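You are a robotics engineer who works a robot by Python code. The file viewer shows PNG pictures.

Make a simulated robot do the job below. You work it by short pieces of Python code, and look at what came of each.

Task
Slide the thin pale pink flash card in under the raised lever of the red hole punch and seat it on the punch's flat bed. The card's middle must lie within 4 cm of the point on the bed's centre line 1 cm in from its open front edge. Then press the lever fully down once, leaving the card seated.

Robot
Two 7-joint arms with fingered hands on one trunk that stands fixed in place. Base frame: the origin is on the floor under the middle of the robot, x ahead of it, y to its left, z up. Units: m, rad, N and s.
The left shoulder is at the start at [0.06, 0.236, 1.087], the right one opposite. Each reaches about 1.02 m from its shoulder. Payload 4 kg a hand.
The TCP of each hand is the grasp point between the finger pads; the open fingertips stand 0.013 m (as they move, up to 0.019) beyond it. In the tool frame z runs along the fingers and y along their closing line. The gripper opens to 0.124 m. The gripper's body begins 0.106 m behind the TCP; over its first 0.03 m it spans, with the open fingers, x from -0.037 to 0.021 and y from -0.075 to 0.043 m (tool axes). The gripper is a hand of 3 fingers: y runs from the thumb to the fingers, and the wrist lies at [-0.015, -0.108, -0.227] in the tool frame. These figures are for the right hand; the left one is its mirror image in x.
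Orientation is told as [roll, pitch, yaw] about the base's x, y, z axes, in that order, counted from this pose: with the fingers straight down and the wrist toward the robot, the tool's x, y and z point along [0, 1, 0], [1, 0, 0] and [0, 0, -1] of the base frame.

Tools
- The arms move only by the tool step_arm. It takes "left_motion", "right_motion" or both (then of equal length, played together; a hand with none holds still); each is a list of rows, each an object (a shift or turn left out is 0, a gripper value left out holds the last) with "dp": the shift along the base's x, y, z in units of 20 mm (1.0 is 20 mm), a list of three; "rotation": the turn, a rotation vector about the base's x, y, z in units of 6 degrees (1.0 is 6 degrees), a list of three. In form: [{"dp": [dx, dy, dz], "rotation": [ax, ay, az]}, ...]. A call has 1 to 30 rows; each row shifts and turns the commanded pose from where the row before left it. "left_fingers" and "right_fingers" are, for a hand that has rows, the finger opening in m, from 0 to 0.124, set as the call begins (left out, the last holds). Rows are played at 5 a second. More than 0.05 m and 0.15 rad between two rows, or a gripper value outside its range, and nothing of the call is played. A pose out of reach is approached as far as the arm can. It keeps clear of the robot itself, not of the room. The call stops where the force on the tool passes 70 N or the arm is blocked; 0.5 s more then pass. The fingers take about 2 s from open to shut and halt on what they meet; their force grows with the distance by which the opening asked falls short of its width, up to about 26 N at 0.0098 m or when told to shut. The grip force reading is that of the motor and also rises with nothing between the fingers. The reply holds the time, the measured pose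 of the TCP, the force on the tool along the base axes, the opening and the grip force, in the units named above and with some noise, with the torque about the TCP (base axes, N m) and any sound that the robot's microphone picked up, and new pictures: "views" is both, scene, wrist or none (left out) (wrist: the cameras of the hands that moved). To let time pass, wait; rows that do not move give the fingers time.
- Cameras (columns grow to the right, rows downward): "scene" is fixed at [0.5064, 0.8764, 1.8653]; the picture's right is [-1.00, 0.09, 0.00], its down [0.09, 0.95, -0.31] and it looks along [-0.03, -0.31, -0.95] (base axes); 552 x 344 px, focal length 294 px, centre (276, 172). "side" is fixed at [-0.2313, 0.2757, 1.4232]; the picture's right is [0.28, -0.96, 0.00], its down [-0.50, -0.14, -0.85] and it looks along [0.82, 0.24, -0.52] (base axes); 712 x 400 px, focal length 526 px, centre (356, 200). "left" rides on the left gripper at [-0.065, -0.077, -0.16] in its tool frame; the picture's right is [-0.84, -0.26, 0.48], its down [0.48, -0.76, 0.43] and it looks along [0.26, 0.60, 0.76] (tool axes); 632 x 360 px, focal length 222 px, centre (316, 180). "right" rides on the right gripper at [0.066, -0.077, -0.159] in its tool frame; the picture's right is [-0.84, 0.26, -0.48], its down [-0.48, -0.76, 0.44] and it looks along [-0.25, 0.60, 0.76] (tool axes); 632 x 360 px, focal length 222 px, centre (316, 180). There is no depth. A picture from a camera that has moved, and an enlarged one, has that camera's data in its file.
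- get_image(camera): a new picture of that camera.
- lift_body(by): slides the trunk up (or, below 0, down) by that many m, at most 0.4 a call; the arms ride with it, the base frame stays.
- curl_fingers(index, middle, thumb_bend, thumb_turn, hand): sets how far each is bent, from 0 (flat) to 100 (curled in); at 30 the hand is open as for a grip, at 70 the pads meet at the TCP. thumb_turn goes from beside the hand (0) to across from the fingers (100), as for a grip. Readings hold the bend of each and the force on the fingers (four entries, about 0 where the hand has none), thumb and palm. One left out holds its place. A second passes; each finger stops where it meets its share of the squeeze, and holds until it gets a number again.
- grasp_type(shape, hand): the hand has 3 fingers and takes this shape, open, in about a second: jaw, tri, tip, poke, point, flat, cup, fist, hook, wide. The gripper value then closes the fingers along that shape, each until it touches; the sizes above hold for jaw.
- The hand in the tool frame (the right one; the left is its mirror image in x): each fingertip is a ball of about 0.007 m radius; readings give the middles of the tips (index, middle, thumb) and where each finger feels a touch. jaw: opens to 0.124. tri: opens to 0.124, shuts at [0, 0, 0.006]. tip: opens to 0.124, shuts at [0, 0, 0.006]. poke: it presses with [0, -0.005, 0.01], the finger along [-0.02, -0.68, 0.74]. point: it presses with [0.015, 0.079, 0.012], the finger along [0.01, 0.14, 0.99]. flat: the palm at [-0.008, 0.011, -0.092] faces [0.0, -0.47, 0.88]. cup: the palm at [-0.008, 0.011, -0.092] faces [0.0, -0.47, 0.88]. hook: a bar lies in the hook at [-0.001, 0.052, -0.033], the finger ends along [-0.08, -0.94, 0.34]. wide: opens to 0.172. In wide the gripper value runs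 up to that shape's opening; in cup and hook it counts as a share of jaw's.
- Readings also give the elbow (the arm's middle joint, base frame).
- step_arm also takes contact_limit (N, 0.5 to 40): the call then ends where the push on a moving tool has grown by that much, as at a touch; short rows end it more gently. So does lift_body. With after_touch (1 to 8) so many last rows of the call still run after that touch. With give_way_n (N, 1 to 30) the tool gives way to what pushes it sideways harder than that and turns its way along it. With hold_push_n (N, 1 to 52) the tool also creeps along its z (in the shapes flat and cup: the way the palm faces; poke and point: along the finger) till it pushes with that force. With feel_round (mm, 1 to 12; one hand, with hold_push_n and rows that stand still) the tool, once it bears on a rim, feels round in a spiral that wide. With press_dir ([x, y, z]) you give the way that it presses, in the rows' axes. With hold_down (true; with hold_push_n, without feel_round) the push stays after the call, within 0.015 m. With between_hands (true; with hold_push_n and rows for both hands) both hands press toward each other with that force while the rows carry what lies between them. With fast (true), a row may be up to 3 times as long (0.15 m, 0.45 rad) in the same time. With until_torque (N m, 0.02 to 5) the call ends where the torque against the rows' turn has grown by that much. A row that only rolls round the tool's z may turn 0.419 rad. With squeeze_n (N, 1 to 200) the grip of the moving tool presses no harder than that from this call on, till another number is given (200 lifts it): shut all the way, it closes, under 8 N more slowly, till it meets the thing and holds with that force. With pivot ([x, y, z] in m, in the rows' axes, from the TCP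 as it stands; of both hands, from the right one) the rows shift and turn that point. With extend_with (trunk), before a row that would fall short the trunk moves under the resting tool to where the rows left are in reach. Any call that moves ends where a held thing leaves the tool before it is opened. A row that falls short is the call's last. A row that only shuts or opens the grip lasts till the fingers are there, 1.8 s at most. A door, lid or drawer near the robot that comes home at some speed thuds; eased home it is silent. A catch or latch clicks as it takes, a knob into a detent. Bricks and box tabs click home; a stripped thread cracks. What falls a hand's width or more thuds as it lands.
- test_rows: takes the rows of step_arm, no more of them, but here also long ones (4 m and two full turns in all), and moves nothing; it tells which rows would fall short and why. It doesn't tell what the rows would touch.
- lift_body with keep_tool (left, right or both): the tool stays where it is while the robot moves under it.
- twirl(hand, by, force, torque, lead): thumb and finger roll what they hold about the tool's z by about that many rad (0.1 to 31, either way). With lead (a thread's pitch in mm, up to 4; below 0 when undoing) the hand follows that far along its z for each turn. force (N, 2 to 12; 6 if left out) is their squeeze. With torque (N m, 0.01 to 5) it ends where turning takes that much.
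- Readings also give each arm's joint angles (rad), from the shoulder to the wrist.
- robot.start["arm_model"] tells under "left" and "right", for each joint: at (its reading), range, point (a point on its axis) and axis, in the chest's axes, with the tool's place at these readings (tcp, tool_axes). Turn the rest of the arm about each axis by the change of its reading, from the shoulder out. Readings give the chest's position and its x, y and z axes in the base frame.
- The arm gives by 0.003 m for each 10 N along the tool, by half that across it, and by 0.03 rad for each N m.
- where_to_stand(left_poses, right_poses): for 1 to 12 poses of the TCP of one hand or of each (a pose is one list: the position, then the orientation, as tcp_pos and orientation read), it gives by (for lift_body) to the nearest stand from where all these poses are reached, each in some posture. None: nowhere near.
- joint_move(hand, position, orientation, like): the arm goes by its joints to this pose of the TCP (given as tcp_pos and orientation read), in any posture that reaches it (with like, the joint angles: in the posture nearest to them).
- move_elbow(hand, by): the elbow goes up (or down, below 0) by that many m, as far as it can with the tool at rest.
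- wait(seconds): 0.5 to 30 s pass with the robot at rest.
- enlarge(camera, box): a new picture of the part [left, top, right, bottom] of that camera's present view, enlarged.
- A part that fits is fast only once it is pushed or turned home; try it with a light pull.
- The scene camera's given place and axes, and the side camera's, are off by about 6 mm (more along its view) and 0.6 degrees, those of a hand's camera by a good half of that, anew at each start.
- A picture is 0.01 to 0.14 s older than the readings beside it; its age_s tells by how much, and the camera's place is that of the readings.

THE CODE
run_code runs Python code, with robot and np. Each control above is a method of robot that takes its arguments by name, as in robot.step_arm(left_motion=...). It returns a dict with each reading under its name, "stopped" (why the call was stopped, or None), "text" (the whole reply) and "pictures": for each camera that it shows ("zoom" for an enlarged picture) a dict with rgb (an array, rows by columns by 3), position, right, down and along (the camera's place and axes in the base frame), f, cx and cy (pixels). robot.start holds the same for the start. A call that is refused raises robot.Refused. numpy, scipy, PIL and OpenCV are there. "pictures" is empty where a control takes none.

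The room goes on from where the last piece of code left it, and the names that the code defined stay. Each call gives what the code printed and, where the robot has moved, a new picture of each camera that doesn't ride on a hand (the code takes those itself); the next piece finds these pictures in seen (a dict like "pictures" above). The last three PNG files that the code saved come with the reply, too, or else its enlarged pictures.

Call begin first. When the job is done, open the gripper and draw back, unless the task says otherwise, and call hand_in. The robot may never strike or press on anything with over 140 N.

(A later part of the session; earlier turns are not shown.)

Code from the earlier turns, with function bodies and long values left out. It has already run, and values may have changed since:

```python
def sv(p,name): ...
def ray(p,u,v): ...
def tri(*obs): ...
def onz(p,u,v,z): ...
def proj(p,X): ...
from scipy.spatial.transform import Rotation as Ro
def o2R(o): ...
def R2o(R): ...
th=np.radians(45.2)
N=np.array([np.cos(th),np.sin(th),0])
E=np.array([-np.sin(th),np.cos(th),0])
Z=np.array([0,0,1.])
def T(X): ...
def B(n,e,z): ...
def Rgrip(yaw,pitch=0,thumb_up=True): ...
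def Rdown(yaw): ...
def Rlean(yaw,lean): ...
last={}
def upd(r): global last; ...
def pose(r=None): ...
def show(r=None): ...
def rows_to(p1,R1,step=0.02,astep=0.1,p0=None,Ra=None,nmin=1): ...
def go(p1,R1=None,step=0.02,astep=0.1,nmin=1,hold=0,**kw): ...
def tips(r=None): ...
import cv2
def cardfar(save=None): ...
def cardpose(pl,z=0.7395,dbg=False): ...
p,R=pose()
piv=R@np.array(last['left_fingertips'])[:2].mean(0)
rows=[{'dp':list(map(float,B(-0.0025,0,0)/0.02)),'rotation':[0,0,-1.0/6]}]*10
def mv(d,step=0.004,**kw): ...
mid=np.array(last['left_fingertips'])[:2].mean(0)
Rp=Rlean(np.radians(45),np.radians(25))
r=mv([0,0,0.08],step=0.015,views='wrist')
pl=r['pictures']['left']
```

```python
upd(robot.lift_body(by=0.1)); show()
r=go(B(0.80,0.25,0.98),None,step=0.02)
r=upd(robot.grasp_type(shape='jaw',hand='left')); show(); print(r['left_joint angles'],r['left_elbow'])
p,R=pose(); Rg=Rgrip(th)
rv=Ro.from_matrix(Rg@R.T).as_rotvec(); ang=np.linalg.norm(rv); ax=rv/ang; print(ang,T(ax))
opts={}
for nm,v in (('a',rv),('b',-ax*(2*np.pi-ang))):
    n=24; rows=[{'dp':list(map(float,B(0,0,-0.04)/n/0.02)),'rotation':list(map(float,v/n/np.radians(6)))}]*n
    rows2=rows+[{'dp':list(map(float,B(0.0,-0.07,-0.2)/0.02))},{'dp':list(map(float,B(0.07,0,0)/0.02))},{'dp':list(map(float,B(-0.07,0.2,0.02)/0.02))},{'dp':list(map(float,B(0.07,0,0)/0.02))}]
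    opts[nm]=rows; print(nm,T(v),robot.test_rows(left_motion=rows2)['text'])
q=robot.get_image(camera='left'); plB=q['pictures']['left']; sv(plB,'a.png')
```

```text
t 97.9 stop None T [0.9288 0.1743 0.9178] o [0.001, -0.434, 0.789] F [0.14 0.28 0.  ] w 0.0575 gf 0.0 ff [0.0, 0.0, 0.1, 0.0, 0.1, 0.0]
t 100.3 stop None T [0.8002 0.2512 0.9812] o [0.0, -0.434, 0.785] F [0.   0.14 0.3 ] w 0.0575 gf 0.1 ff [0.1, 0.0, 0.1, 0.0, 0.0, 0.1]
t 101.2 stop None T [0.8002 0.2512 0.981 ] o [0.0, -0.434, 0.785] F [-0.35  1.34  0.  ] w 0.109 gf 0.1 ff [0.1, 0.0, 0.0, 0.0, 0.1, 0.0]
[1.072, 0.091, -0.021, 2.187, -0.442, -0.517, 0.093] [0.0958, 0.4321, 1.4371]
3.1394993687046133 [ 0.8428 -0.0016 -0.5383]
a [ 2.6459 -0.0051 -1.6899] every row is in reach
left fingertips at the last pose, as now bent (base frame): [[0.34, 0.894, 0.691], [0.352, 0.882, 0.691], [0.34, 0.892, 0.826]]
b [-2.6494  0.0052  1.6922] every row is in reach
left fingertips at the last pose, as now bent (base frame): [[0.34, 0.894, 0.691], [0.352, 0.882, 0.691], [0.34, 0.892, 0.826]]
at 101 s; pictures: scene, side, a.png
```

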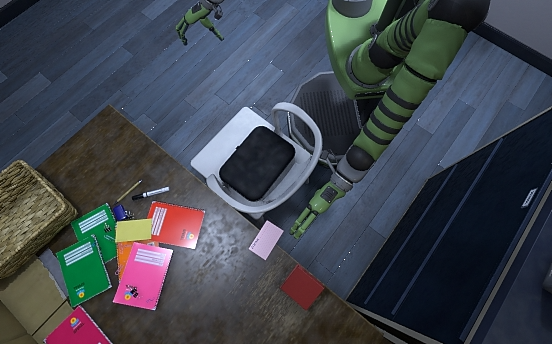

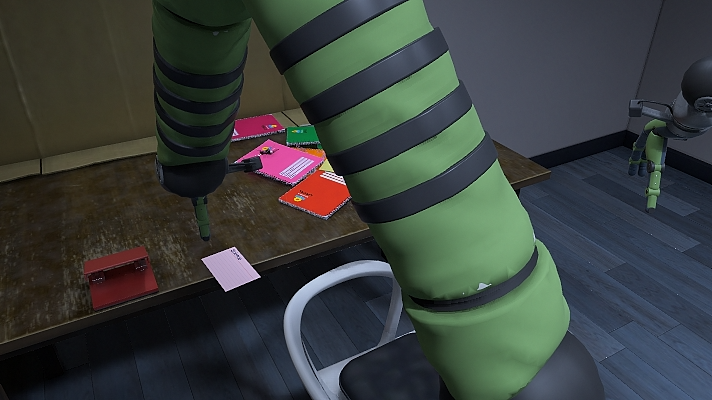

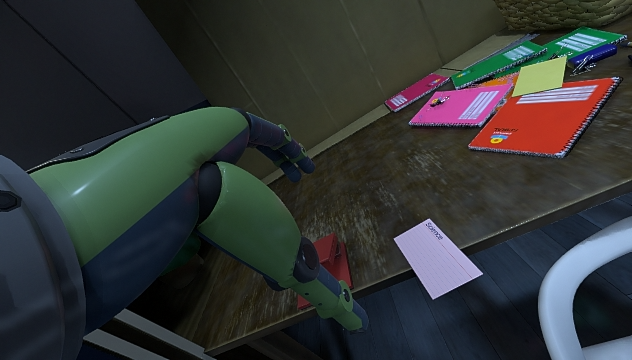

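```python
from scipy.optimize import least_squares
AM=robot.start['arm_model']['left']
def fk(q,chest):
    P=np.array(AM['point']);A=np.array(AM['axis']);Rm=np.eye(3);t=np.zeros(3);pts=[]
    for i in range(7):
        pts.append(Rm@P[i]+t)
        Ri=Ro.from_rotvec(A[i]/np.linalg.norm(A[i])*(q[i]-AM['at'][i])).as_matrix()
        t=Rm@(P[i]-Ri@P[i])+t; Rm=Rm@Ri
    return Rm@np.array(AM['tcp'])+t+chest, Rm@np.array(AM['tool_axes']).T, np.array(pts)+chest
ch=np.array(last['chest position']); q0=np.array(last['left_joint angles'])
print(fk(q0,ch)[0],last['left_tcp_pos'])
def ik(p,R,qi,q3,chest):
    def f(q):
        a,b,_=fk(q,chest); return np.r_[(a-p)*3,Ro.from_matrix(b@R.T).as_rotvec(),q[2]-q3]
    s=least_squares(f,qi); return s.x,s.cost
for nm,p,R in [('pregrip',B(0.82,0.17,0.74),Rgrip(th+0.12)),('grip',B(0.875,0.175,0.74),Rgrip(th+0.12)),('preins',B(0.78,0.375,0.76),Rgrip(th)),('ins',B(0.87,0.375,0.753),Rgrip(th))]:
    for q3 in (-0.6,-0.3,0,0.3,0.6):
        q,c=ik(p,R,[0.9,0.6,q3,1.8,0,-0.4,3.0],q3,ch); print(nm,q3,q.round(2),round(c,5),'elbow',T(fk(q,ch)[2][3]).round(2))
```

```text
[0.3837 0.7443 0.9831] [0.3856, 0.7448, 0.981]
pregrip -0.6 [ 0.39  1.   -0.6   2.09  0.07 -0.98  3.43] 0.0 elbow [0.58 0.05 1.21]
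pregrip -0.3 [ 0.64  0.9  -0.3   2.09  0.11 -1.    3.14] 0.0 elbow [0.59 0.13 1.22]
pregrip 0 [ 0.9   0.87  0.    2.09  0.13 -1.03  2.89] 0.0 elbow [0.58 0.21 1.21]
pregrip 0.3 [ 1.17  0.9   0.3   2.09  0.14 -1.06  2.64] 0.0 elbow [0.57 0.28 1.19]
pregrip 0.6 [ 1.42  1.    0.6   2.09  0.14 -1.09  2.36] 0.0 elbow [0.54 0.35 1.15]
grip -0.6 [ 0.42  1.01 -0.6   1.93  0.05 -0.84  3.43] 0.0 elbow [0.58 0.05 1.21]
grip -0.3 [ 0.65  0.91 -0.3   1.93  0.11 -0.86  3.13] 0.0 elbow [0.59 0.13 1.22]
grip 0 [ 0.9   0.88  0.    1.93  0.15 -0.89  2.86] 0.0 elbow [0.58 0.2  1.21]
grip 0.3 [ 1.14  0.91  0.3   1.93  0.18 -0.92  2.6 ] 0.0 elbow [0.57 0.27 1.19]
grip 0.6 [ 1.38  1.01  0.6   1.93  0.2  -0.96  2.33] 0.0 elbow [0.55 0.33 1.14]
preins -0.6 [ 0.92  0.86 -0.6   2.04 -0.6  -1.1   3.48] 0.0 elbow [0.57 0.23 1.22]
preins -0.3 [ 1.16  0.77 -0.3   2.04 -0.61 -0.98  3.28] 0.0 elbow [0.54 0.3  1.24]
preins 0 [ 1.41  0.74 -0.    2.04 -0.6  -0.88  3.1 ] 0.0 elbow [0.5  0.35 1.24]
preins 0.3 [ 1.66  0.77  0.3   2.04 -0.56 -0.78  2.89] 0.0 elbow [0.46 0.4  1.23]
preins 0.6 [ 1.9   0.86  0.6   2.04 -0.47 -0.67  2.62] 0.0 elbow [0.42 0.45 1.2 ]
ins -0.6 [ 0.87  0.92 -0.6   1.79 -0.6  -0.92  3.62] 0.0 elbow [0.58 0.21 1.2 ]
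ins -0.3 [ 1.09  0.84 -0.3   1.79 -0.6  -0.8   3.4 ] 0.0 elbow [0.56 0.27 1.21]
ins 0 [ 1.31  0.81 -0.    1.79 -0.58 -0.7   3.19] 0.0 elbow [0.53 0.33 1.21]
ins 0.3 [ 1.54  0.84  0.3   1.79 -0.51 -0.61  2.94] 0.0 elbow [0.5  0.38 1.2 ]
ins 0.6 [ 1.76  0.92  0.6   1.79 -0.38 -0.52  2.61] 0.0 elbow [0.46 0.43 1.18]
at 101 s; pictures: none, as the robot has not moved
```

```python
r=upd(robot.step_arm(left_motion=opts['b'],left_fingers=0.05,views='wrist')); show(); print(r['left_joint angles'],T(r['left_elbow'])); print(tips())
p,R=pose(); print(np.array([T(R[:,i]) for i in range(3)]))
sv(r['pictures']['left'],'a.png')
```

```text
t 106.6 stop None T [0.7979 0.2506 0.94  ] o [0.099, 1.562, -2.25] F [ 0.28 -0.    0.2 ] w 0.0498 gf 0.1 ff [0.0, 0.0, 0.0, 0.1, 0.0, 0.0]
[1.471, 0.284, 0.433, 2.321, -0.133, -0.614, 2.829] [0.4172 0.2872 1.3888]
[[0.8024 0.2586 0.9079]
 [0.803  0.2415 0.9081]
 [0.8053 0.2502 0.9729]]
[[ 0.0037 -1.      0.0009]
 [-0.0087 -0.0009 -1.    ]
 [ 1.      0.0037 -0.0088]]
at 107 s; pictures: scene, side, a.png
```

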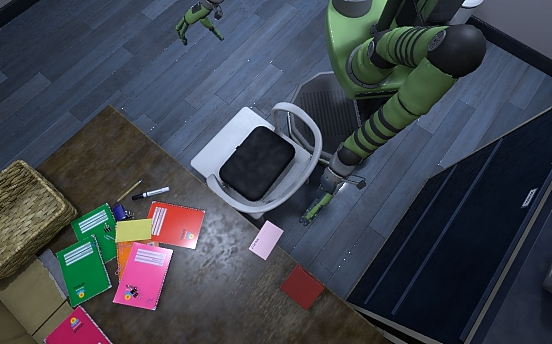

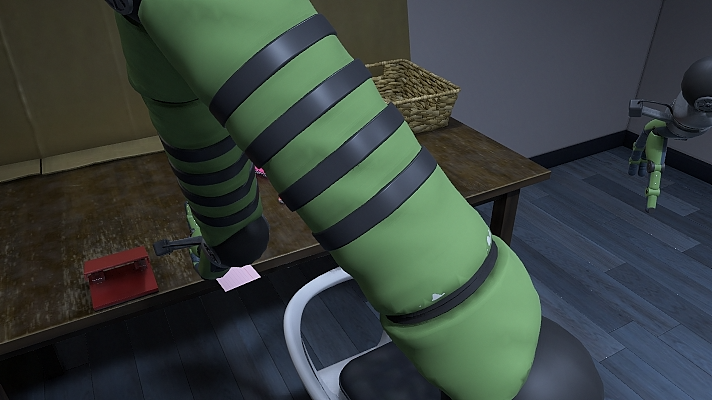

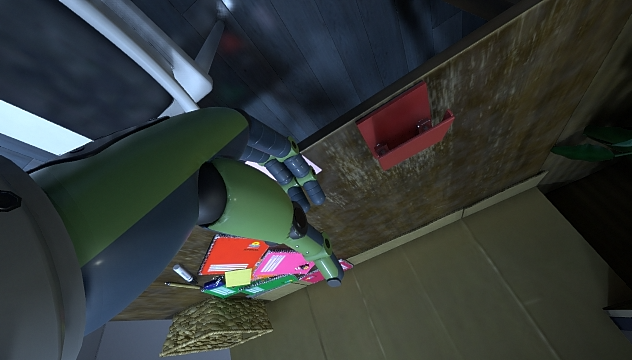

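```python
def zoomat(X,half=40,cam='left',pic=None):
    pic=pic or robot.get_image(camera=cam)['pictures'][cam]
    u,v=proj(pic,X); H,W=pic['rgb'].shape[:2]; hw=half*W/H
    u=min(max(u,hw),W-hw); v=min(max(v,half),H-half)
    return robot.enlarge(camera=cam,box=[int(u-hw),int(v-half),int(u+hw),int(v+half)])['pictures']['zoom']
def upright(p,X,f=1500,W=1000,H=600,gamma=0.6):
    o=np.array(p['position']);a=np.array(X)-o;a/=np.linalg.norm(a);rr=np.cross(a,Z);rr/=np.linalg.norm(rr);d=np.cross(a,rr)
    uu,vv=np.meshgrid(np.arange(W)+0.5,np.arange(H)+0.5)
    D=a+rr*((uu-W/2)/f)[...,None]+d*((vv-H/2)/f)[...,None]
    z=D@np.array(p['along']);mu=p['cx']+p['f']*(D@np.array(p['right']))/z-0.5;mv_=p['cy']+p['f']*(D@np.array(p['down']))/z-0.5
    im=cv2.remap(np.asarray(p['rgb']).astype('uint8'),mu.astype('float32'),mv_.astype('float32'),cv2.INTER_CUBIC)
    im=((im/255.)**gamma*255).astype('uint8')
    return dict(rgb=im,position=o,right=rr,down=d,along=a,f=f,cx=W/2,cy=H/2)
PC=B(0.96,0.37,0.765)
V=[]
for i,(n,e,z) in enumerate([(0.85,0.32,0.83),(0.85,0.32,0.745),(0.85,0.32,0.69)]):
    r=go(B(n,e,z),Rg,step=0.015,hold=2); print(r['left_joint angles'])
    zz=zoomat(PC,half=62); u_=upright(zz,PC,f=1700); V.append(u_); sv(u_,'abc'[i]+'.png')
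```

```text
t 109.0 stop None T [0.8492 0.3198 0.8314] o [-3.073, 1.566, 0.854] F [-0.35 -0.07  0.3 ] w 0.0498 gf 0.1 ff [0.0, 0.0, 0.0, 0.1, 0.0, 0.0]
[1.681, 0.672, 0.565, 2.03, -0.25, -0.609, 2.653]
t 110.7 stop None T [0.8511 0.3198 0.7416] o [-3.043, 1.566, 0.883] F [0.   0.28 0.3 ] w 0.0498 gf 0.0 ff [0.0, 0.0, 0.1, 0.0, 0.0, 0.0]
[1.653, 0.895, 0.518, 1.911, -0.3, -0.684, 2.592]
t 112.3 stop None T [0.8494 0.3203 0.6919] o [0.812, 1.565, -1.533] F [ 0.21 -0.21 -0.8 ] w 0.0498 gf 0.1 ff [0.0, 0.1, 0.0, 0.1, 0.0, 0.1]
[1.623, 1.007, 0.478, 1.826, -0.333, -0.703, 2.601]
at 112 s; pictures: scene, side, a.png, b.png, c.png
```

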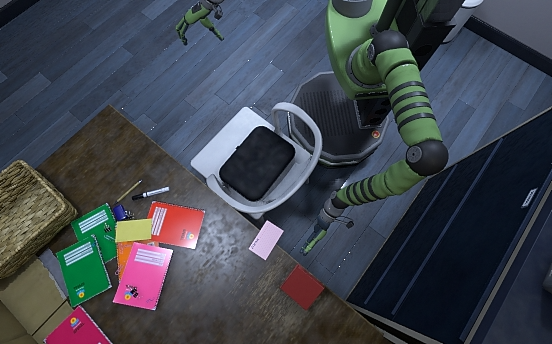

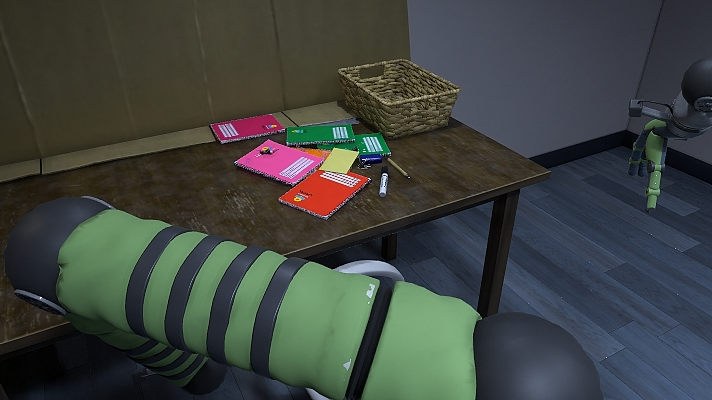

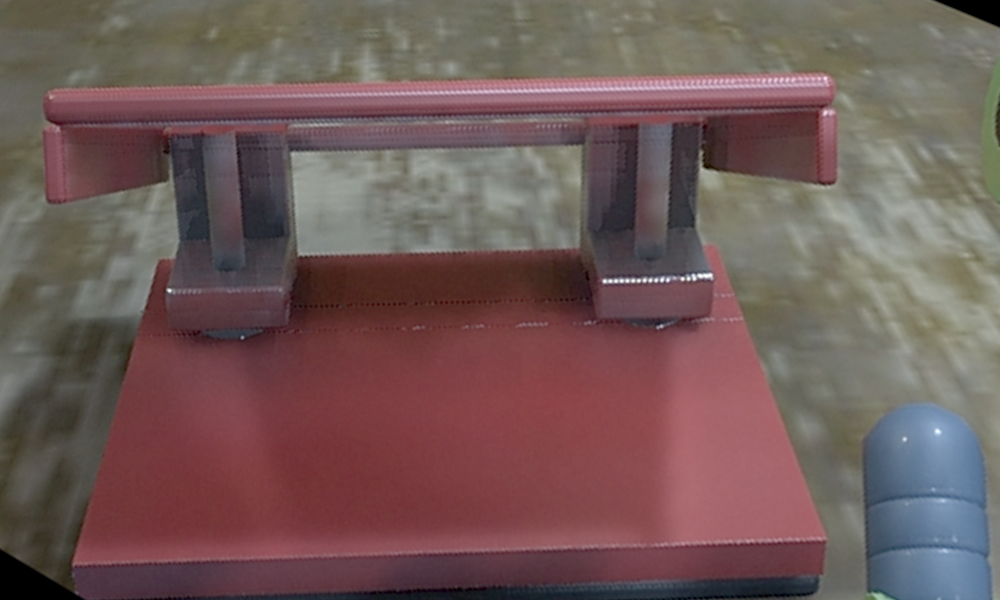

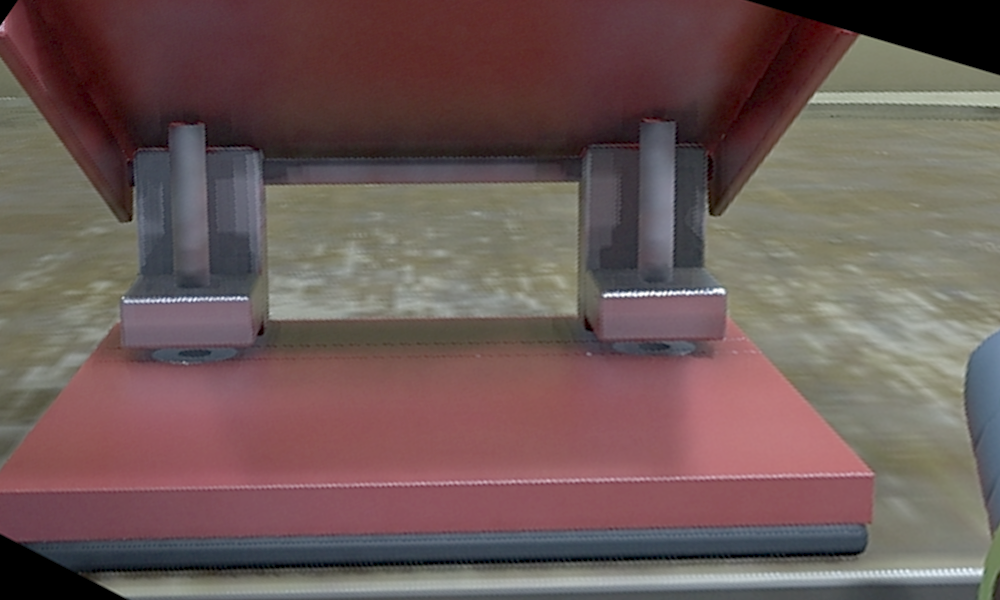

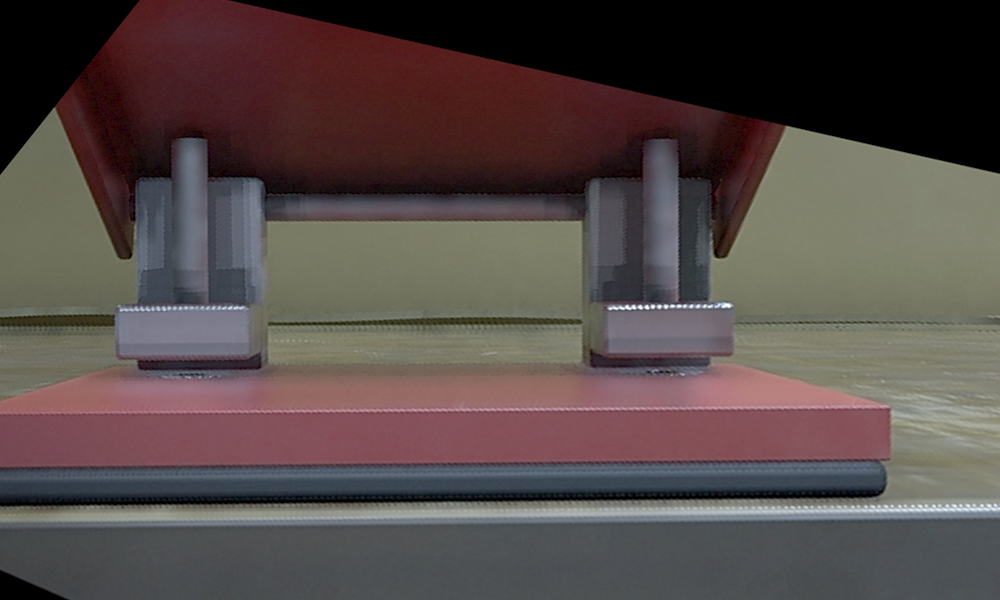

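```python
F=dict(bedFR=[(826,540),(874,472),(891,406)],LtopL=[(167,290),(121,299),(116,307)],LbotL=[(168,328),(122,347),(116,360)],LbotR=[(289,325),(253,345),(249,359)],RbotL=[(598,319),(601,340),(607,357)],RtopR=[(714,276),(726,290),(733,304)],RbotR=[(711,316),(726,339),(734,356)],throatL=[None,(263,336),(262,368)],throatR=[None,(587,331),(590,366)],ringL=[None,(195,353),(197,375)],ringR=[None,(654,347),(668,372)],baseFR=[(818,592),(866,551),(885,494)])
for k,o in F.items():
    x,res=tri(*[(V[i],*uv) for i,uv in enumerate(o) if uv]); print(k,T(x),res)
zb=T(tri(*[(V[i],*uv) for i,uv in enumerate(F['bedFR'])])[0])[2]
for nm,i,uv in [('FL',0,(74,566)),('FR',0,(826,540)),('BL',0,(158,261)),('BR',0,(716,245)),('thL',1,(263,336)),('thR',1,(587,331)),('ringL',1,(195,353)),('ringR',1,(654,347))]:
    print(nm,T(onz(V[i],*uv,zb)))
```

```text
bedFR [0.9014 0.3237 0.7526] [0.0009, 0.0007, 0.0003]
LtopL [0.9696 0.4317 0.7639] [0.0009, 0.0006, 0.0003]
LbotL [0.971  0.4322 0.7553] [0.0006, 0.0006, 0.0002]
LbotR [0.9705 0.4102 0.7554] [0.0012, 0.0008, 0.0005]
RbotL [0.9695 0.3517 0.7557] [0.0007, 0.0007, 0.0002]
RtopR [0.969  0.3305 0.7643] [0.001, 0.0007, 0.0004]
RbotR [0.9693 0.3304 0.7557] [0.0008, 0.0006, 0.0003]
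throatL [0.9919 0.4106 0.7526] [0.0003, 0.0003]
throatR [0.9915 0.3521 0.7528] [0.0, 0.0]
ringL [0.9815 0.4212 0.752 ] [0.0008, 0.0008]
ringR [0.9793 0.3409 0.7524] [0.0008, 0.0008]
baseFR [0.9033 0.3237 0.7411] [0.0011, 0.0007, 0.0004]
FL [0.9008 0.4379 0.7526]
FR [0.901  0.3229 0.7526]
BL [1.0048 0.4378 0.7526]
BR [1.0058 0.3221 0.7526]
thL [0.9918 0.4109 0.7526]
thR [0.9924 0.3521 0.7526]
ringL [0.9787 0.4216 0.7526]
ringR [0.9785 0.3418 0.7526]
at 112 s; pictures: none, as the robot has not moved
```

```python
r=go(B(0.80,0.32,0.76),Rg,step=0.015)
Rg7=Rgrip(th+np.radians(6.8))
r=go(B(0.81,0.20,0.76),Rg7,step=0.012,left_fingers=0.04)
r=go(B(0.815,0.169,0.741),Rg7,step=0.006,hold=2,views='wrist'); print(r['left_joint angles'],T(r['left_elbow']),tips())
pl=r['pictures']['left']; sv(pl,'a.png')
zz=zoomat(B(0.89,0.18,0.74),half=60); uC=upright(zz,B(0.89,0.18,0.74),f=1300); sv(uC,'b.png')
q=robot.enlarge(camera='scene',box=[235,170,355,275]); sv(q['pictures']['zoom'],'c.png')
```

```text
t 114.0 stop None T [0.7998 0.3193 0.7603] o [-0.49, 1.57, -2.846] F [-0.07  0.21  0.1 ] w 0.0498 gf 0.0 ff [0.1, 0.0, 0.0, 0.1, 0.0, 0.1]
t 116.4 stop None T [0.8091 0.2003 0.7611] o [-0.631, 1.561, -2.869] F [-0.92 -0.21 -0.9 ] w 0.0395 gf 0.1 ff [0.0, 0.0, 0.1, 0.0, 0.1, 0.0]
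t 118.2 stop None T [0.8196 0.169  0.7413] o [2.651, 1.563, 0.421] F [-0.35  0.5   0.1 ] w 0.0395 gf 0.2 ff [0.1, 0.0, 0.0, 0.0, 0.0, 0.0]
[1.363, 0.965, 0.532, 2.103, 0.14, -1.103, 2.445] [0.5444 0.329  1.159 ] [[0.8231 0.178  0.7146]
 [0.8251 0.1607 0.7148]
 [0.8272 0.1703 0.7695]]
at 118 s; pictures: scene, side, a.png, b.png, c.png
```

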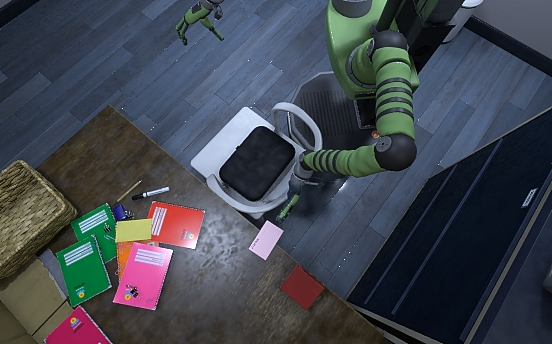

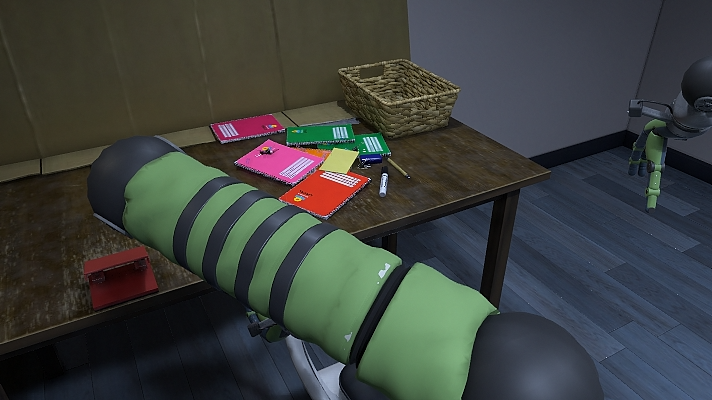

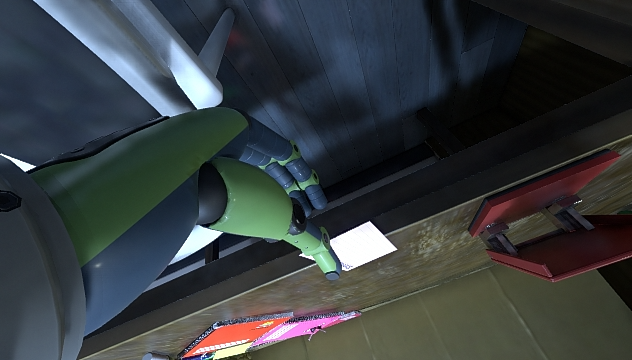

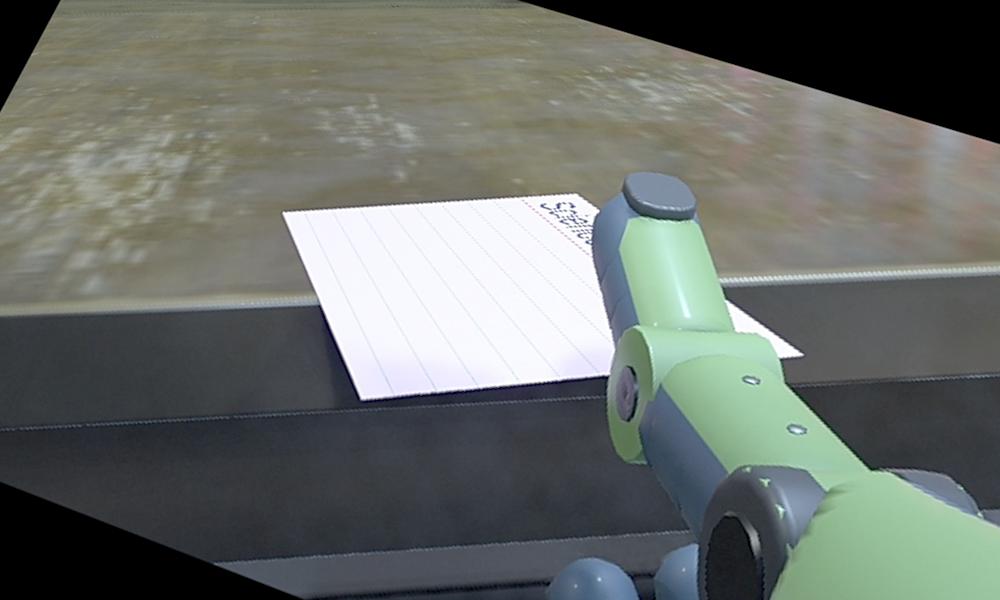

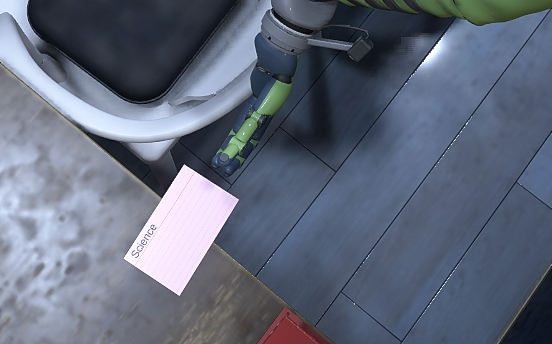

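```python
cor=[(282,211.5),(577,193.5),(804,356),(361,400.5)]  # far-left, far-right, near-right, near-left
for z in (0.738,0.740,0.742):
    c=np.array([T(onz(uC,u,v,z)) for u,v in cor]); print(z,c[:,:2].ravel(),[round(np.linalg.norm(c[i]-c[(i+1)%4]),4) for i in range(4)])
    print(' edge',[T(onz(uC,u,v,z))[0].round(4) for u,v in [(20,309),(300,297),(750,276),(980,267)]])
L,Wd=0.127,0.0762
CM=np.array([[L/2,Wd/2,0],[L/2,-Wd/2,0],[-L/2,-Wd/2,0],[-L/2,Wd/2,0]])
Mt=np.array([N,E,Z]).T
def cardpts(x): return (Mt@(Ro.from_euler('xyz',x[3:]).as_matrix()@CM.T+x[:3,None])).T
def fitcard(obs,x0):
    def f(x):
        P=cardpts(x); return np.concatenate([(proj(p,P[i])-np.array(uv))*1000/p['f'] for p,c in obs for i,uv in enumerate(c) if uv is not None])
    s=least_squares(f,np.array(x0,float)); return s.x,np.abs(s.fun).max()
x,e_=fitcard([(uC,cor)],[0.91,0.18,0.74,0,0,0.1]); print(x[:3],np.degrees(x[3:]),e_)
print('tips proj',[proj(uC,B(*t)).round() for t in tips()])
```

```text
0.738 [0.9785 0.2238 0.9884 0.1452 0.8564 0.1307 0.8462 0.2087] [np.float64(0.0792), np.float64(0.1328), np.float64(0.0786), np.float64(0.1332)]
 edge [np.float64(0.9035), np.float64(0.9039), np.float64(0.9057), np.float64(0.9055)]
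0.74 [0.9701 0.2235 0.9797 0.147  0.8511 0.1328 0.8412 0.2088] [np.float64(0.0772), np.float64(0.1294), np.float64(0.0766), np.float64(0.1298)]
 edge [np.float64(0.897), np.float64(0.8974), np.float64(0.8992), np.float64(0.899)]
0.742 [0.9617 0.2233 0.9711 0.1487 0.8459 0.1349 0.8361 0.2089] [np.float64(0.0751), np.float64(0.126), np.float64(0.0746), np.float64(0.1263)]
 edge [np.float64(0.8905), np.float64(0.8909), np.float64(0.8927), np.float64(0.8925)]
[0.909  0.1783 0.7404] [-0.2826 -0.2681  6.6058] 0.2902113931878165
tips proj [array([574., 589.]), array([681., 574.]), array([628., 232.])]
at 118 s; pictures: none, as the robot has not moved
```

```python
def fine(p1,R1,tol=0.0007,it=3,step=0.004,**kw):
    for k in range(it):
        r=go(p1,R1,step=step,astep=0.03,hold=1,**kw)
        p,R=pose()
        if r['stopped'] or (np.linalg.norm(p-p1)<tol and np.linalg.norm(Ro.from_matrix(R@R1.T).as_rotvec())<0.008): break
    return r
Rg7=Rgrip(th+np.radians(6.6))
PG=B(0.857,0.1745,0.740)
r=fine(PG,Rg7)
r=upd(robot.step_arm(left_motion=[{'dp':[0,0,0]}]*4,left_fingers=0.012)); show(); print(tips(),r['left_fingertips'])
zz=zoomat(B(0.88,0.18,0.74),half=60); uC=upright(zz,B(0.88,0.18,0.74),f=1300); sv(uC,'a.png')
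q=robot.enlarge(camera='scene',box=[235,195,325,270]); sv(q['pictures']['zoom'],'b.png')
```

```text
t 120.7 stop None T [0.8553 0.1753 0.7393] o [-1.861, 1.567, 2.186] F [-0.14 -0.14  0.  ] w 0.0395 gf 0.1 ff [0.0, 0.0, 0.1, 0.0, 0.0, 0.0]
t 121.3 stop None T [0.8566 0.1739 0.7403] o [-1.801, 1.567, 2.249] F [-0.14 -0.42  0.5 ] w 0.0395 gf 0.1 ff [0.0, 0.0, 0.0, 0.0, 0.0, 0.0]
t 122.0 stop None T [0.8565 0.1746 0.7388] o [1.061, 1.565, -1.183] F [ 0.35 -0.35  0.2 ] w 0.0395 gf 0.0 ff [0.0, 0.0, 0.0, 0.0, 0.0, 0.0]
t 123.7 stop None T [0.8564 0.1746 0.7387] o [0.991, 1.563, -1.254] F [ 0.42  0.14 -0.6 ] w 0.0121 gf 0.2 ff [0.0, 0.1, 0.0, 0.1, 0.1, 0.0]
[[0.8602 0.1823 0.7259]
 [0.8618 0.1658 0.7258]
 [0.8643 0.1763 0.7536]] [[-0.0074, 0.0127, 0.0046], [0.0092, 0.0129, 0.0045], [-0.0008, -0.0149, 0.008]]
at 124 s; pictures: scene, side, a.png, b.png
```

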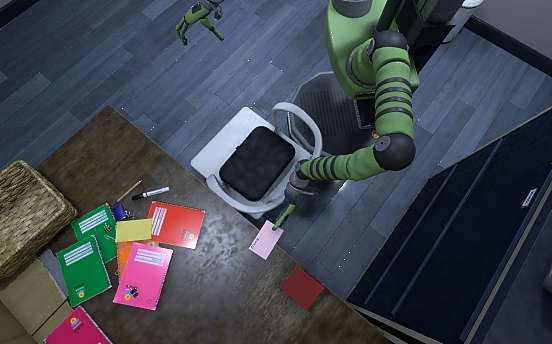

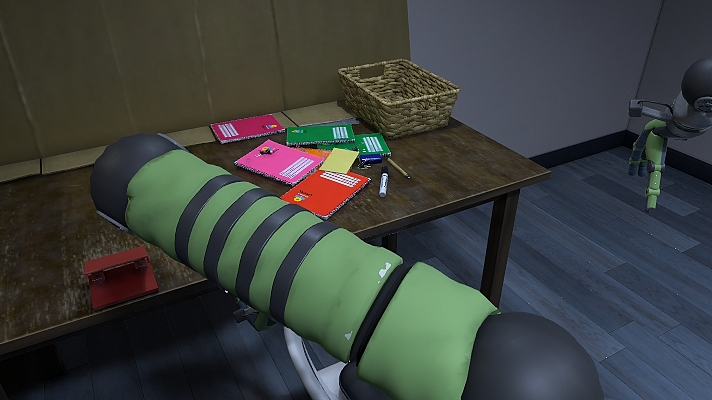

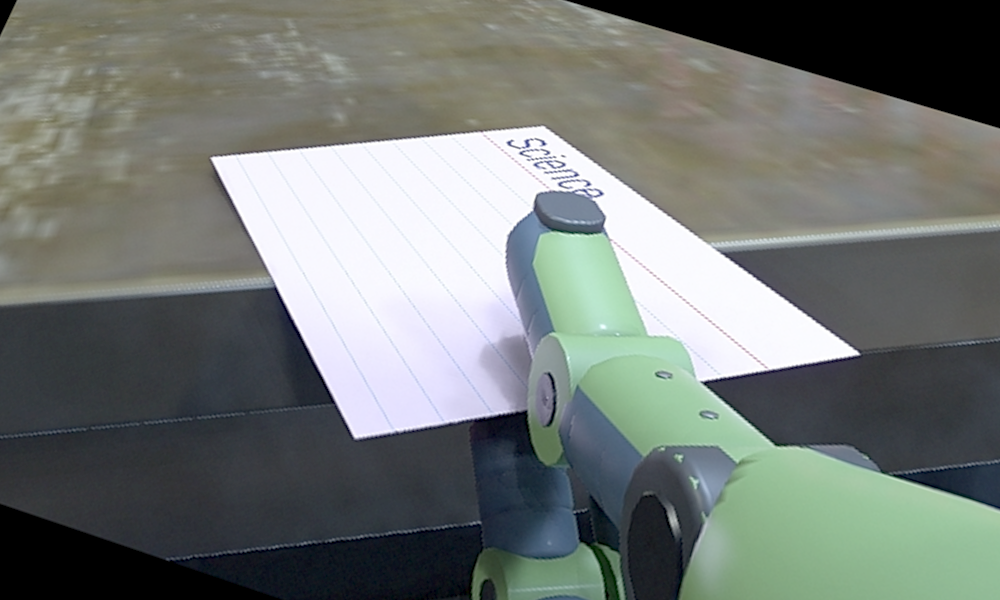

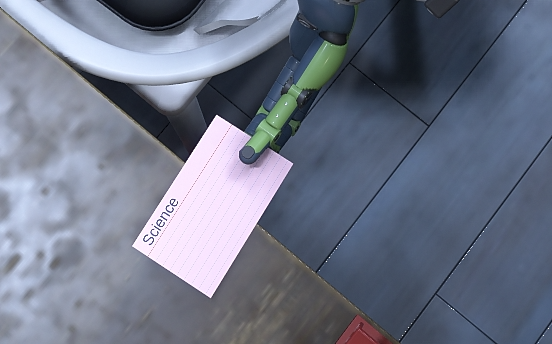

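```python
r=upd(robot.step_arm(left_motion=[{'dp':[0,0,0]}]*8,left_fingers=0.0,squeeze_n=8)); show(); print(tips(),r['left_fingertips'],r.get('left_touch'))
zz=zoomat(B(0.89,0.18,0.74),half=60); uC=upright(zz,B(0.89,0.18,0.74),f=1300); sv(uC,'a.png')
r=mv([0,0,0.012],step=0.002); print(tips(),r['left_fingertips'],r.get('left_touch'))
zz=zoomat(B(0.89,0.18,0.75),half=60); uD=upright(zz,B(0.89,0.18,0.75),f=1300); sv(uD,'b.png')
```

```text
t 125.7 stop None T [0.8564 0.1746 0.7387] o [0.984, 1.563, -1.26] F [-0.71 -0.42  0.5 ] w 0.0 gf 8.0 ff [4.2, 2.8, 0.0, 0.0, 7.0, 0.0]
[[0.8608 0.183  0.732 ]
 [0.862  0.1657 0.7312]
 [0.8633 0.1766 0.7441]] [[-0.008, 0.0066, 0.0053], [0.0094, 0.0075, 0.0046], [-0.0012, -0.0054, 0.007]] [[-0.0063, 0.0016, 0.0031], [0.0093, 0.0017, 0.003], [-0.0007, 0.0021, 0.0031]]
t 127.3 stop None T [0.8556 0.1746 0.7528] o [0.977, 1.565, -1.269] F [-0.14 -0.71 -0.6 ] w 0.0 gf 7.9 ff [4.3, 2.7, 0.0, 0.0, 7.0, 0.0]
[[0.86   0.1831 0.7461]
 [0.8612 0.1657 0.7453]
 [0.8625 0.1766 0.7582]] [[-0.008, 0.0066, 0.0053], [0.0094, 0.0075, 0.0046], [-0.0012, -0.0054, 0.007]] [[-0.0074, 0.0015, 0.003], [0.0089, 0.0027, 0.0035], [-0.001, 0.002, 0.0028]]
at 127 s; pictures: scene, side, a.png, b.png
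```

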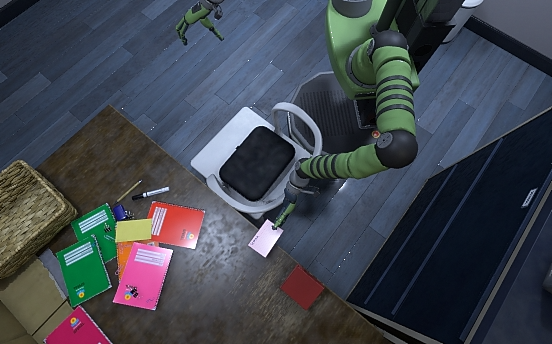

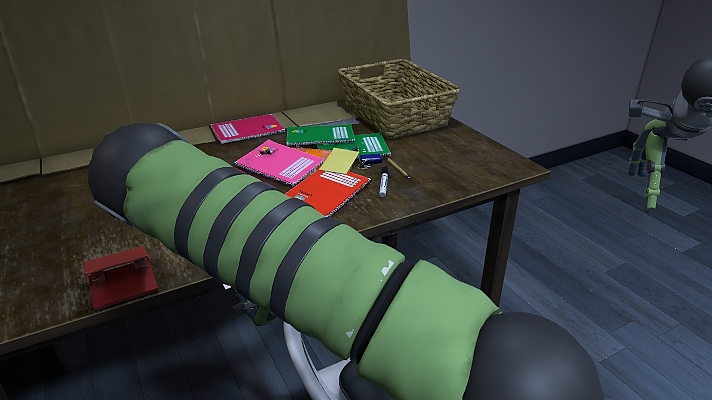

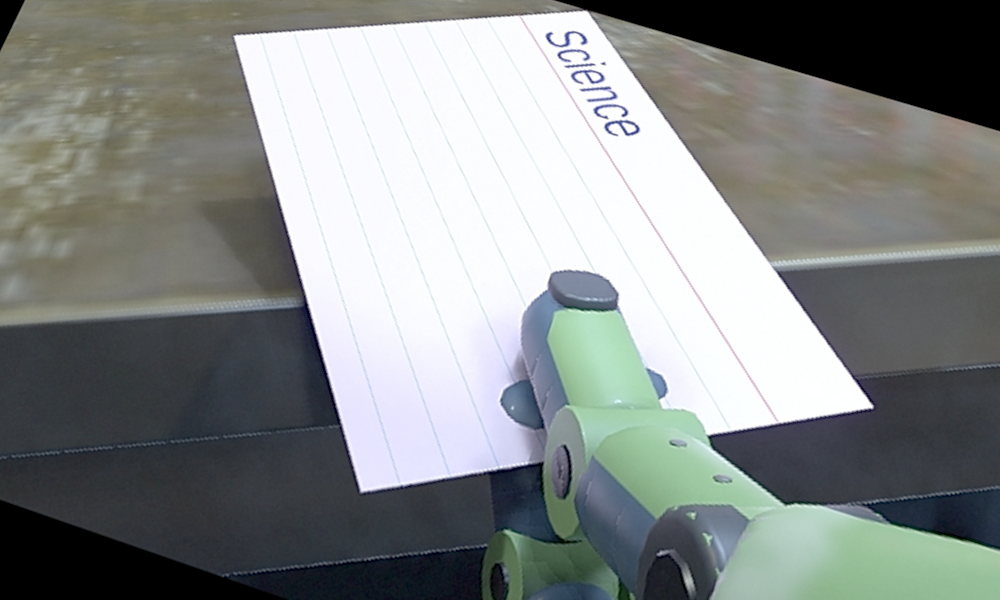

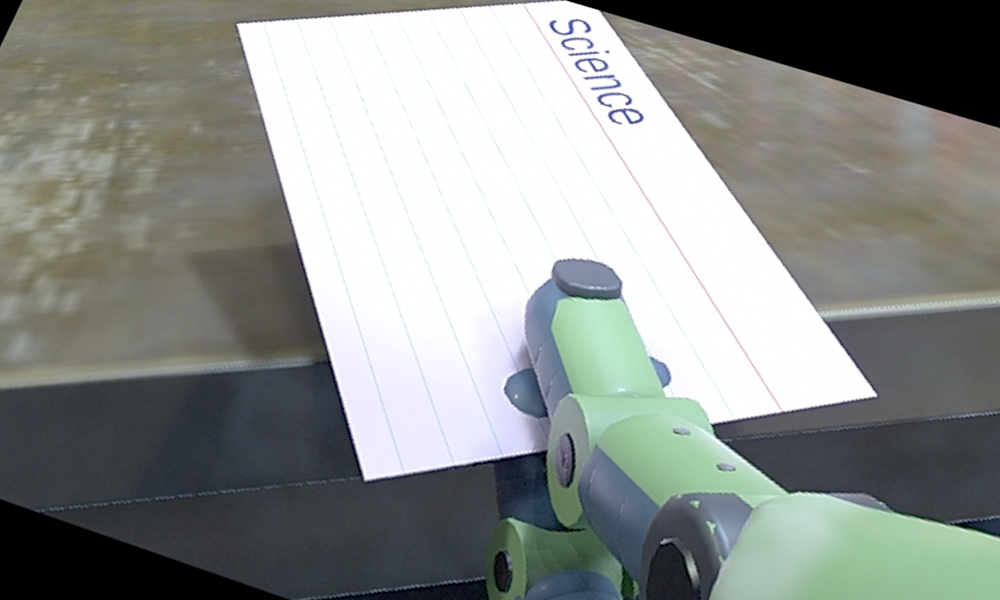

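```python
x,e_=fitcard([(uC,[(234,35),(588,10),(873,408),(360,493)])],[0.91,0.18,0.75,0,-0.2,0.1]); print(x[:3],np.degrees(x[3:]),e_)
r=mv([0,0,0.025],step=0.004)
p,R=pose(); Xc=p+B(0.04,0.005,0.01)
zz=zoomat(Xc,half=75); uD=upright(zz,Xc,f=1200); sv(uD,'a.png')
q=robot.enlarge(camera='scene',box=[235,195,325,270]); zs=q['pictures']['zoom']; sv(zs,'b.png')
```

```text
[0.9051 0.1763 0.7544] [ -1.5749 -19.1049   4.9829] 0.1752615841314764
t 129.1 stop None T [0.8562 0.1746 0.7768] o [0.977, 1.564, -1.269] F [ 0.21 -0.35  0.2 ] w 0.0 gf 8.2 ff [4.3, 2.7, 0.0, 0.1, 7.0, 0.0]
at 129 s; pictures: scene, side, a.png, b.png
```

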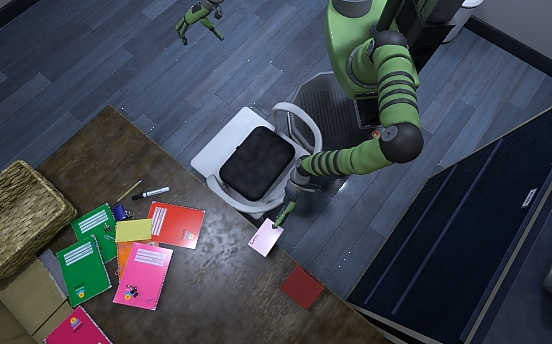

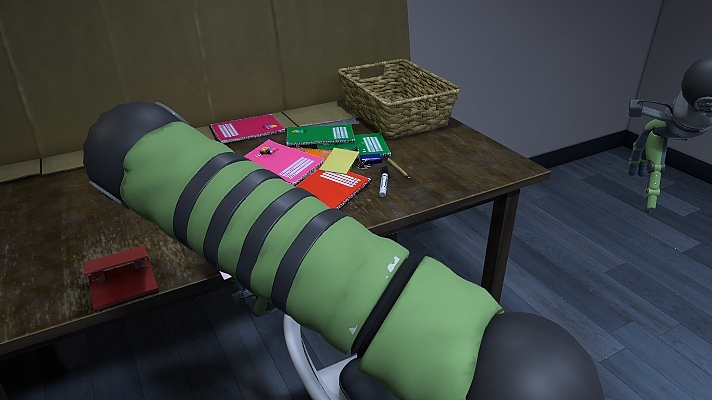

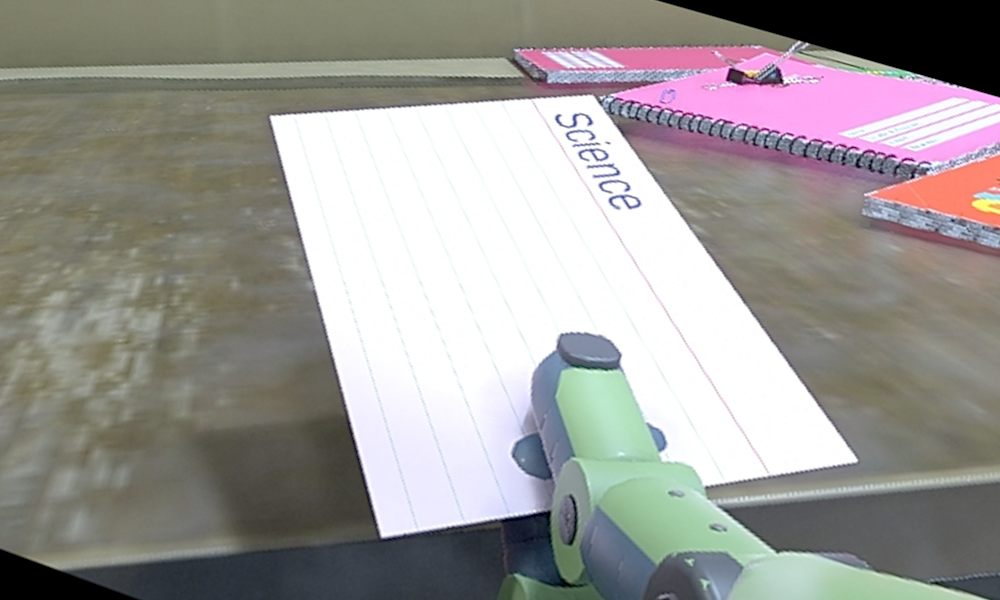

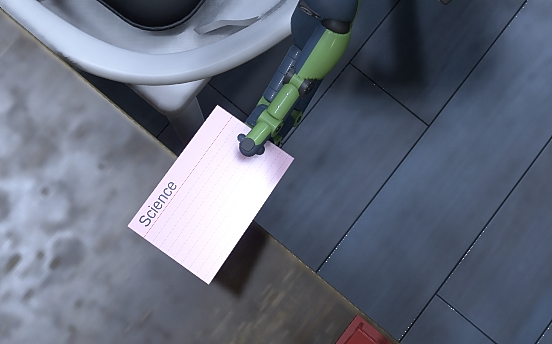

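```python
x,e_=fitcard([(uD,[(270,115),(593,95),(858,462),(381,539)])],[0.91,0.18,0.79,0,-0.3,0.1]); print(x[:3],np.degrees(x[3:]),e_)
def setgrasp(x):
    global Rtc,ptc
    p,R=pose(); Rc=Mt@Ro.from_euler('xyz',x[3:]).as_matrix(); pc=Mt@x[:3]
    Rtc=R.T@Rc; ptc=R.T@(pc-p); print('card in tool',ptc,Ro.from_matrix(Rtc).as_euler('xyz',degrees=True))
setgrasp(x)
def tool_for(nlead,e,zlead,pitch=0,roll=0,yaw=0):
    Rc=Mt@Ro.from_euler('xyz',[roll,pitch,yaw],degrees=True).as_matrix()
    pc=B(nlead,e,zlead)-Rc@np.array([L/2,0,0]); R=Rc@Rtc.T
    return pc-R@ptc,R
p1,R1=tool_for(0.885,0.235,0.785,1); p2,R2=tool_for(0.885,0.381,0.772,1); p3,R3=tool_for(0.99,0.381,0.754,1)
print(T(p1),T(p2),T(p3))
rows=rows_to(p1,R1,0.01,0.05); rows2=rows_to(p2,R2,0.03,0.05,p1,R1); rows3=rows_to(p3,R3,0.03,0.05,p2,R2)
print(robot.test_rows(left_motion=rows+rows2+rows3)['text'])
r=go(p1,R1,step=0.008,astep=0.04); r=go(p2,R2,step=0.01,hold=2,views='wrist'); print(r['left_joint angles'],T(r['left_elbow']))
Xc=B(0.87,0.381,0.77); zz=zoomat(Xc,half=85); uD=upright(zz,Xc,f=1200); sv(uD,'a.png')
q=robot.enlarge(camera='scene',box=[265,215,375,315]); zs=q['pictures']['zoom']; sv(zs,'b.png')
```

```text
[0.9024 0.1756 0.7927] [ -1.3852 -19.202    4.9858] 0.502900115051356
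card in tool [ 0.004 -0.016  0.046] [175.2278 -70.5487 -86.4789]
[0.7728 0.238  0.7872] [0.7728 0.384  0.7742] [0.8778 0.384  0.7562]
every row is in reach
left fingertips at the last pose, as now bent (base frame): [[0.342, 0.901, 0.748], [0.355, 0.889, 0.747], [0.353, 0.9, 0.759]]
t 132.4 stop None T [0.7731 0.2379 0.7884] o [-0.078, 1.218, -2.404] F [-0.57  0.   -0.3 ] w 0.0005 gf 8.2 ff [4.5, 2.8, 0.0, 0.0, 7.3, 0.1]
t 136.1 stop None T [0.7734 0.3815 0.7721] o [-0.075, 1.213, -2.402] F [-0.   -0.28 -0.6 ] w 0.0005 gf 8.6 ff [4.5, 2.7, 0.0, 0.0, 7.3, 0.1]
[1.801, 0.621, 0.562, 2.033, 0.103, -0.267, 2.297] [0.4278 0.3962 1.286 ]
at 136 s; pictures: scene, side, a.png, b.png
```

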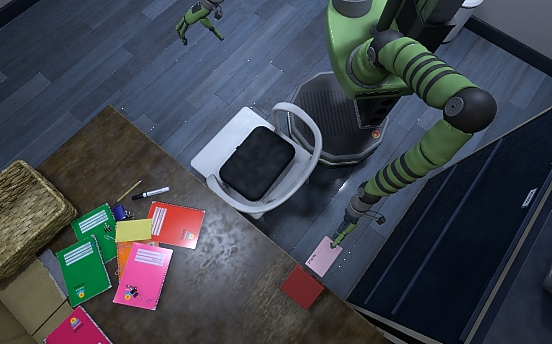

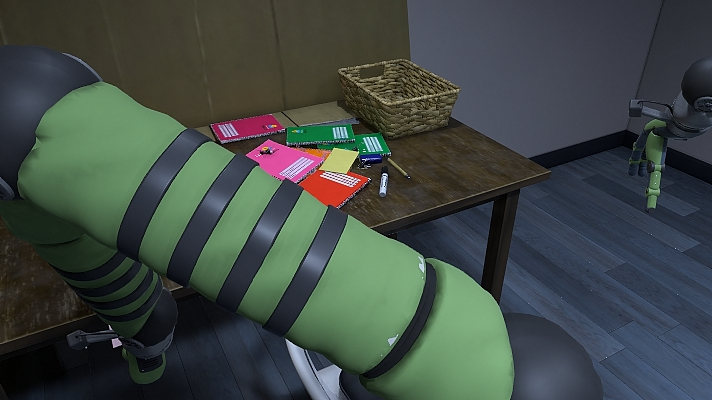

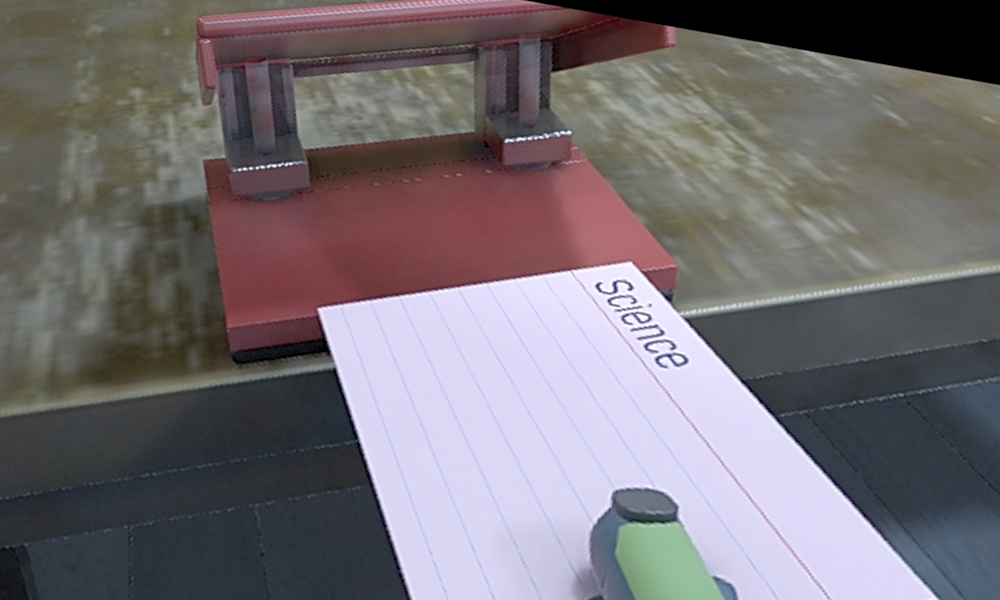

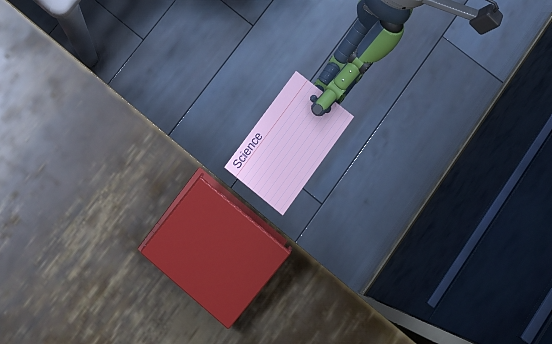

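```python
def predcard():
    p,R=pose(); return (p+(R@(Rtc@CM.T+ptc[:,None])).T)
print([proj(uD,c).round() for c in predcard()])
p3,R3=tool_for(0.950,0.381,0.759,1)
r=go(p3,R3,step=0.005,hold=2)
Xc=B(0.895,0.381,0.755); zz=zoomat(Xc,half=78); uD=upright(zz,Xc,f=1250,W=1000,H=700); sv(uD,'a.png')
print([proj(uD,c).round() for c in predcard()],[T(c) for c in predcard()])
Xc=B(0.965,0.381,0.757); zz=zoomat(Xc,half=40); uE=upright(zz,Xc,f=2600,W=1200,H=600); sv(uE,'b.png')
```

```text
[array([328., 289.]), array([646., 247.]), array([960., 608.]), array([468., 717.])]
t 139.3 stop None T [0.8384 0.386  0.7625] o [-0.075, 1.213, -2.402] F [-0.57  0.   -0.3 ] w 0.0 gf 8.5 ff [4.4, 2.6, 0.0, 0.0, 7.1, 0.1]
[array([234., 223.]), array([568., 169.]), array([887., 523.]), array([394., 655.])] [array([0.9506, 0.4212, 0.7602]), array([0.9507, 0.345 , 0.7601]), array([0.8237, 0.3449, 0.7625]), array([0.8236, 0.4211, 0.7625])]
at 139 s; pictures: scene, side, a.png, b.png
```

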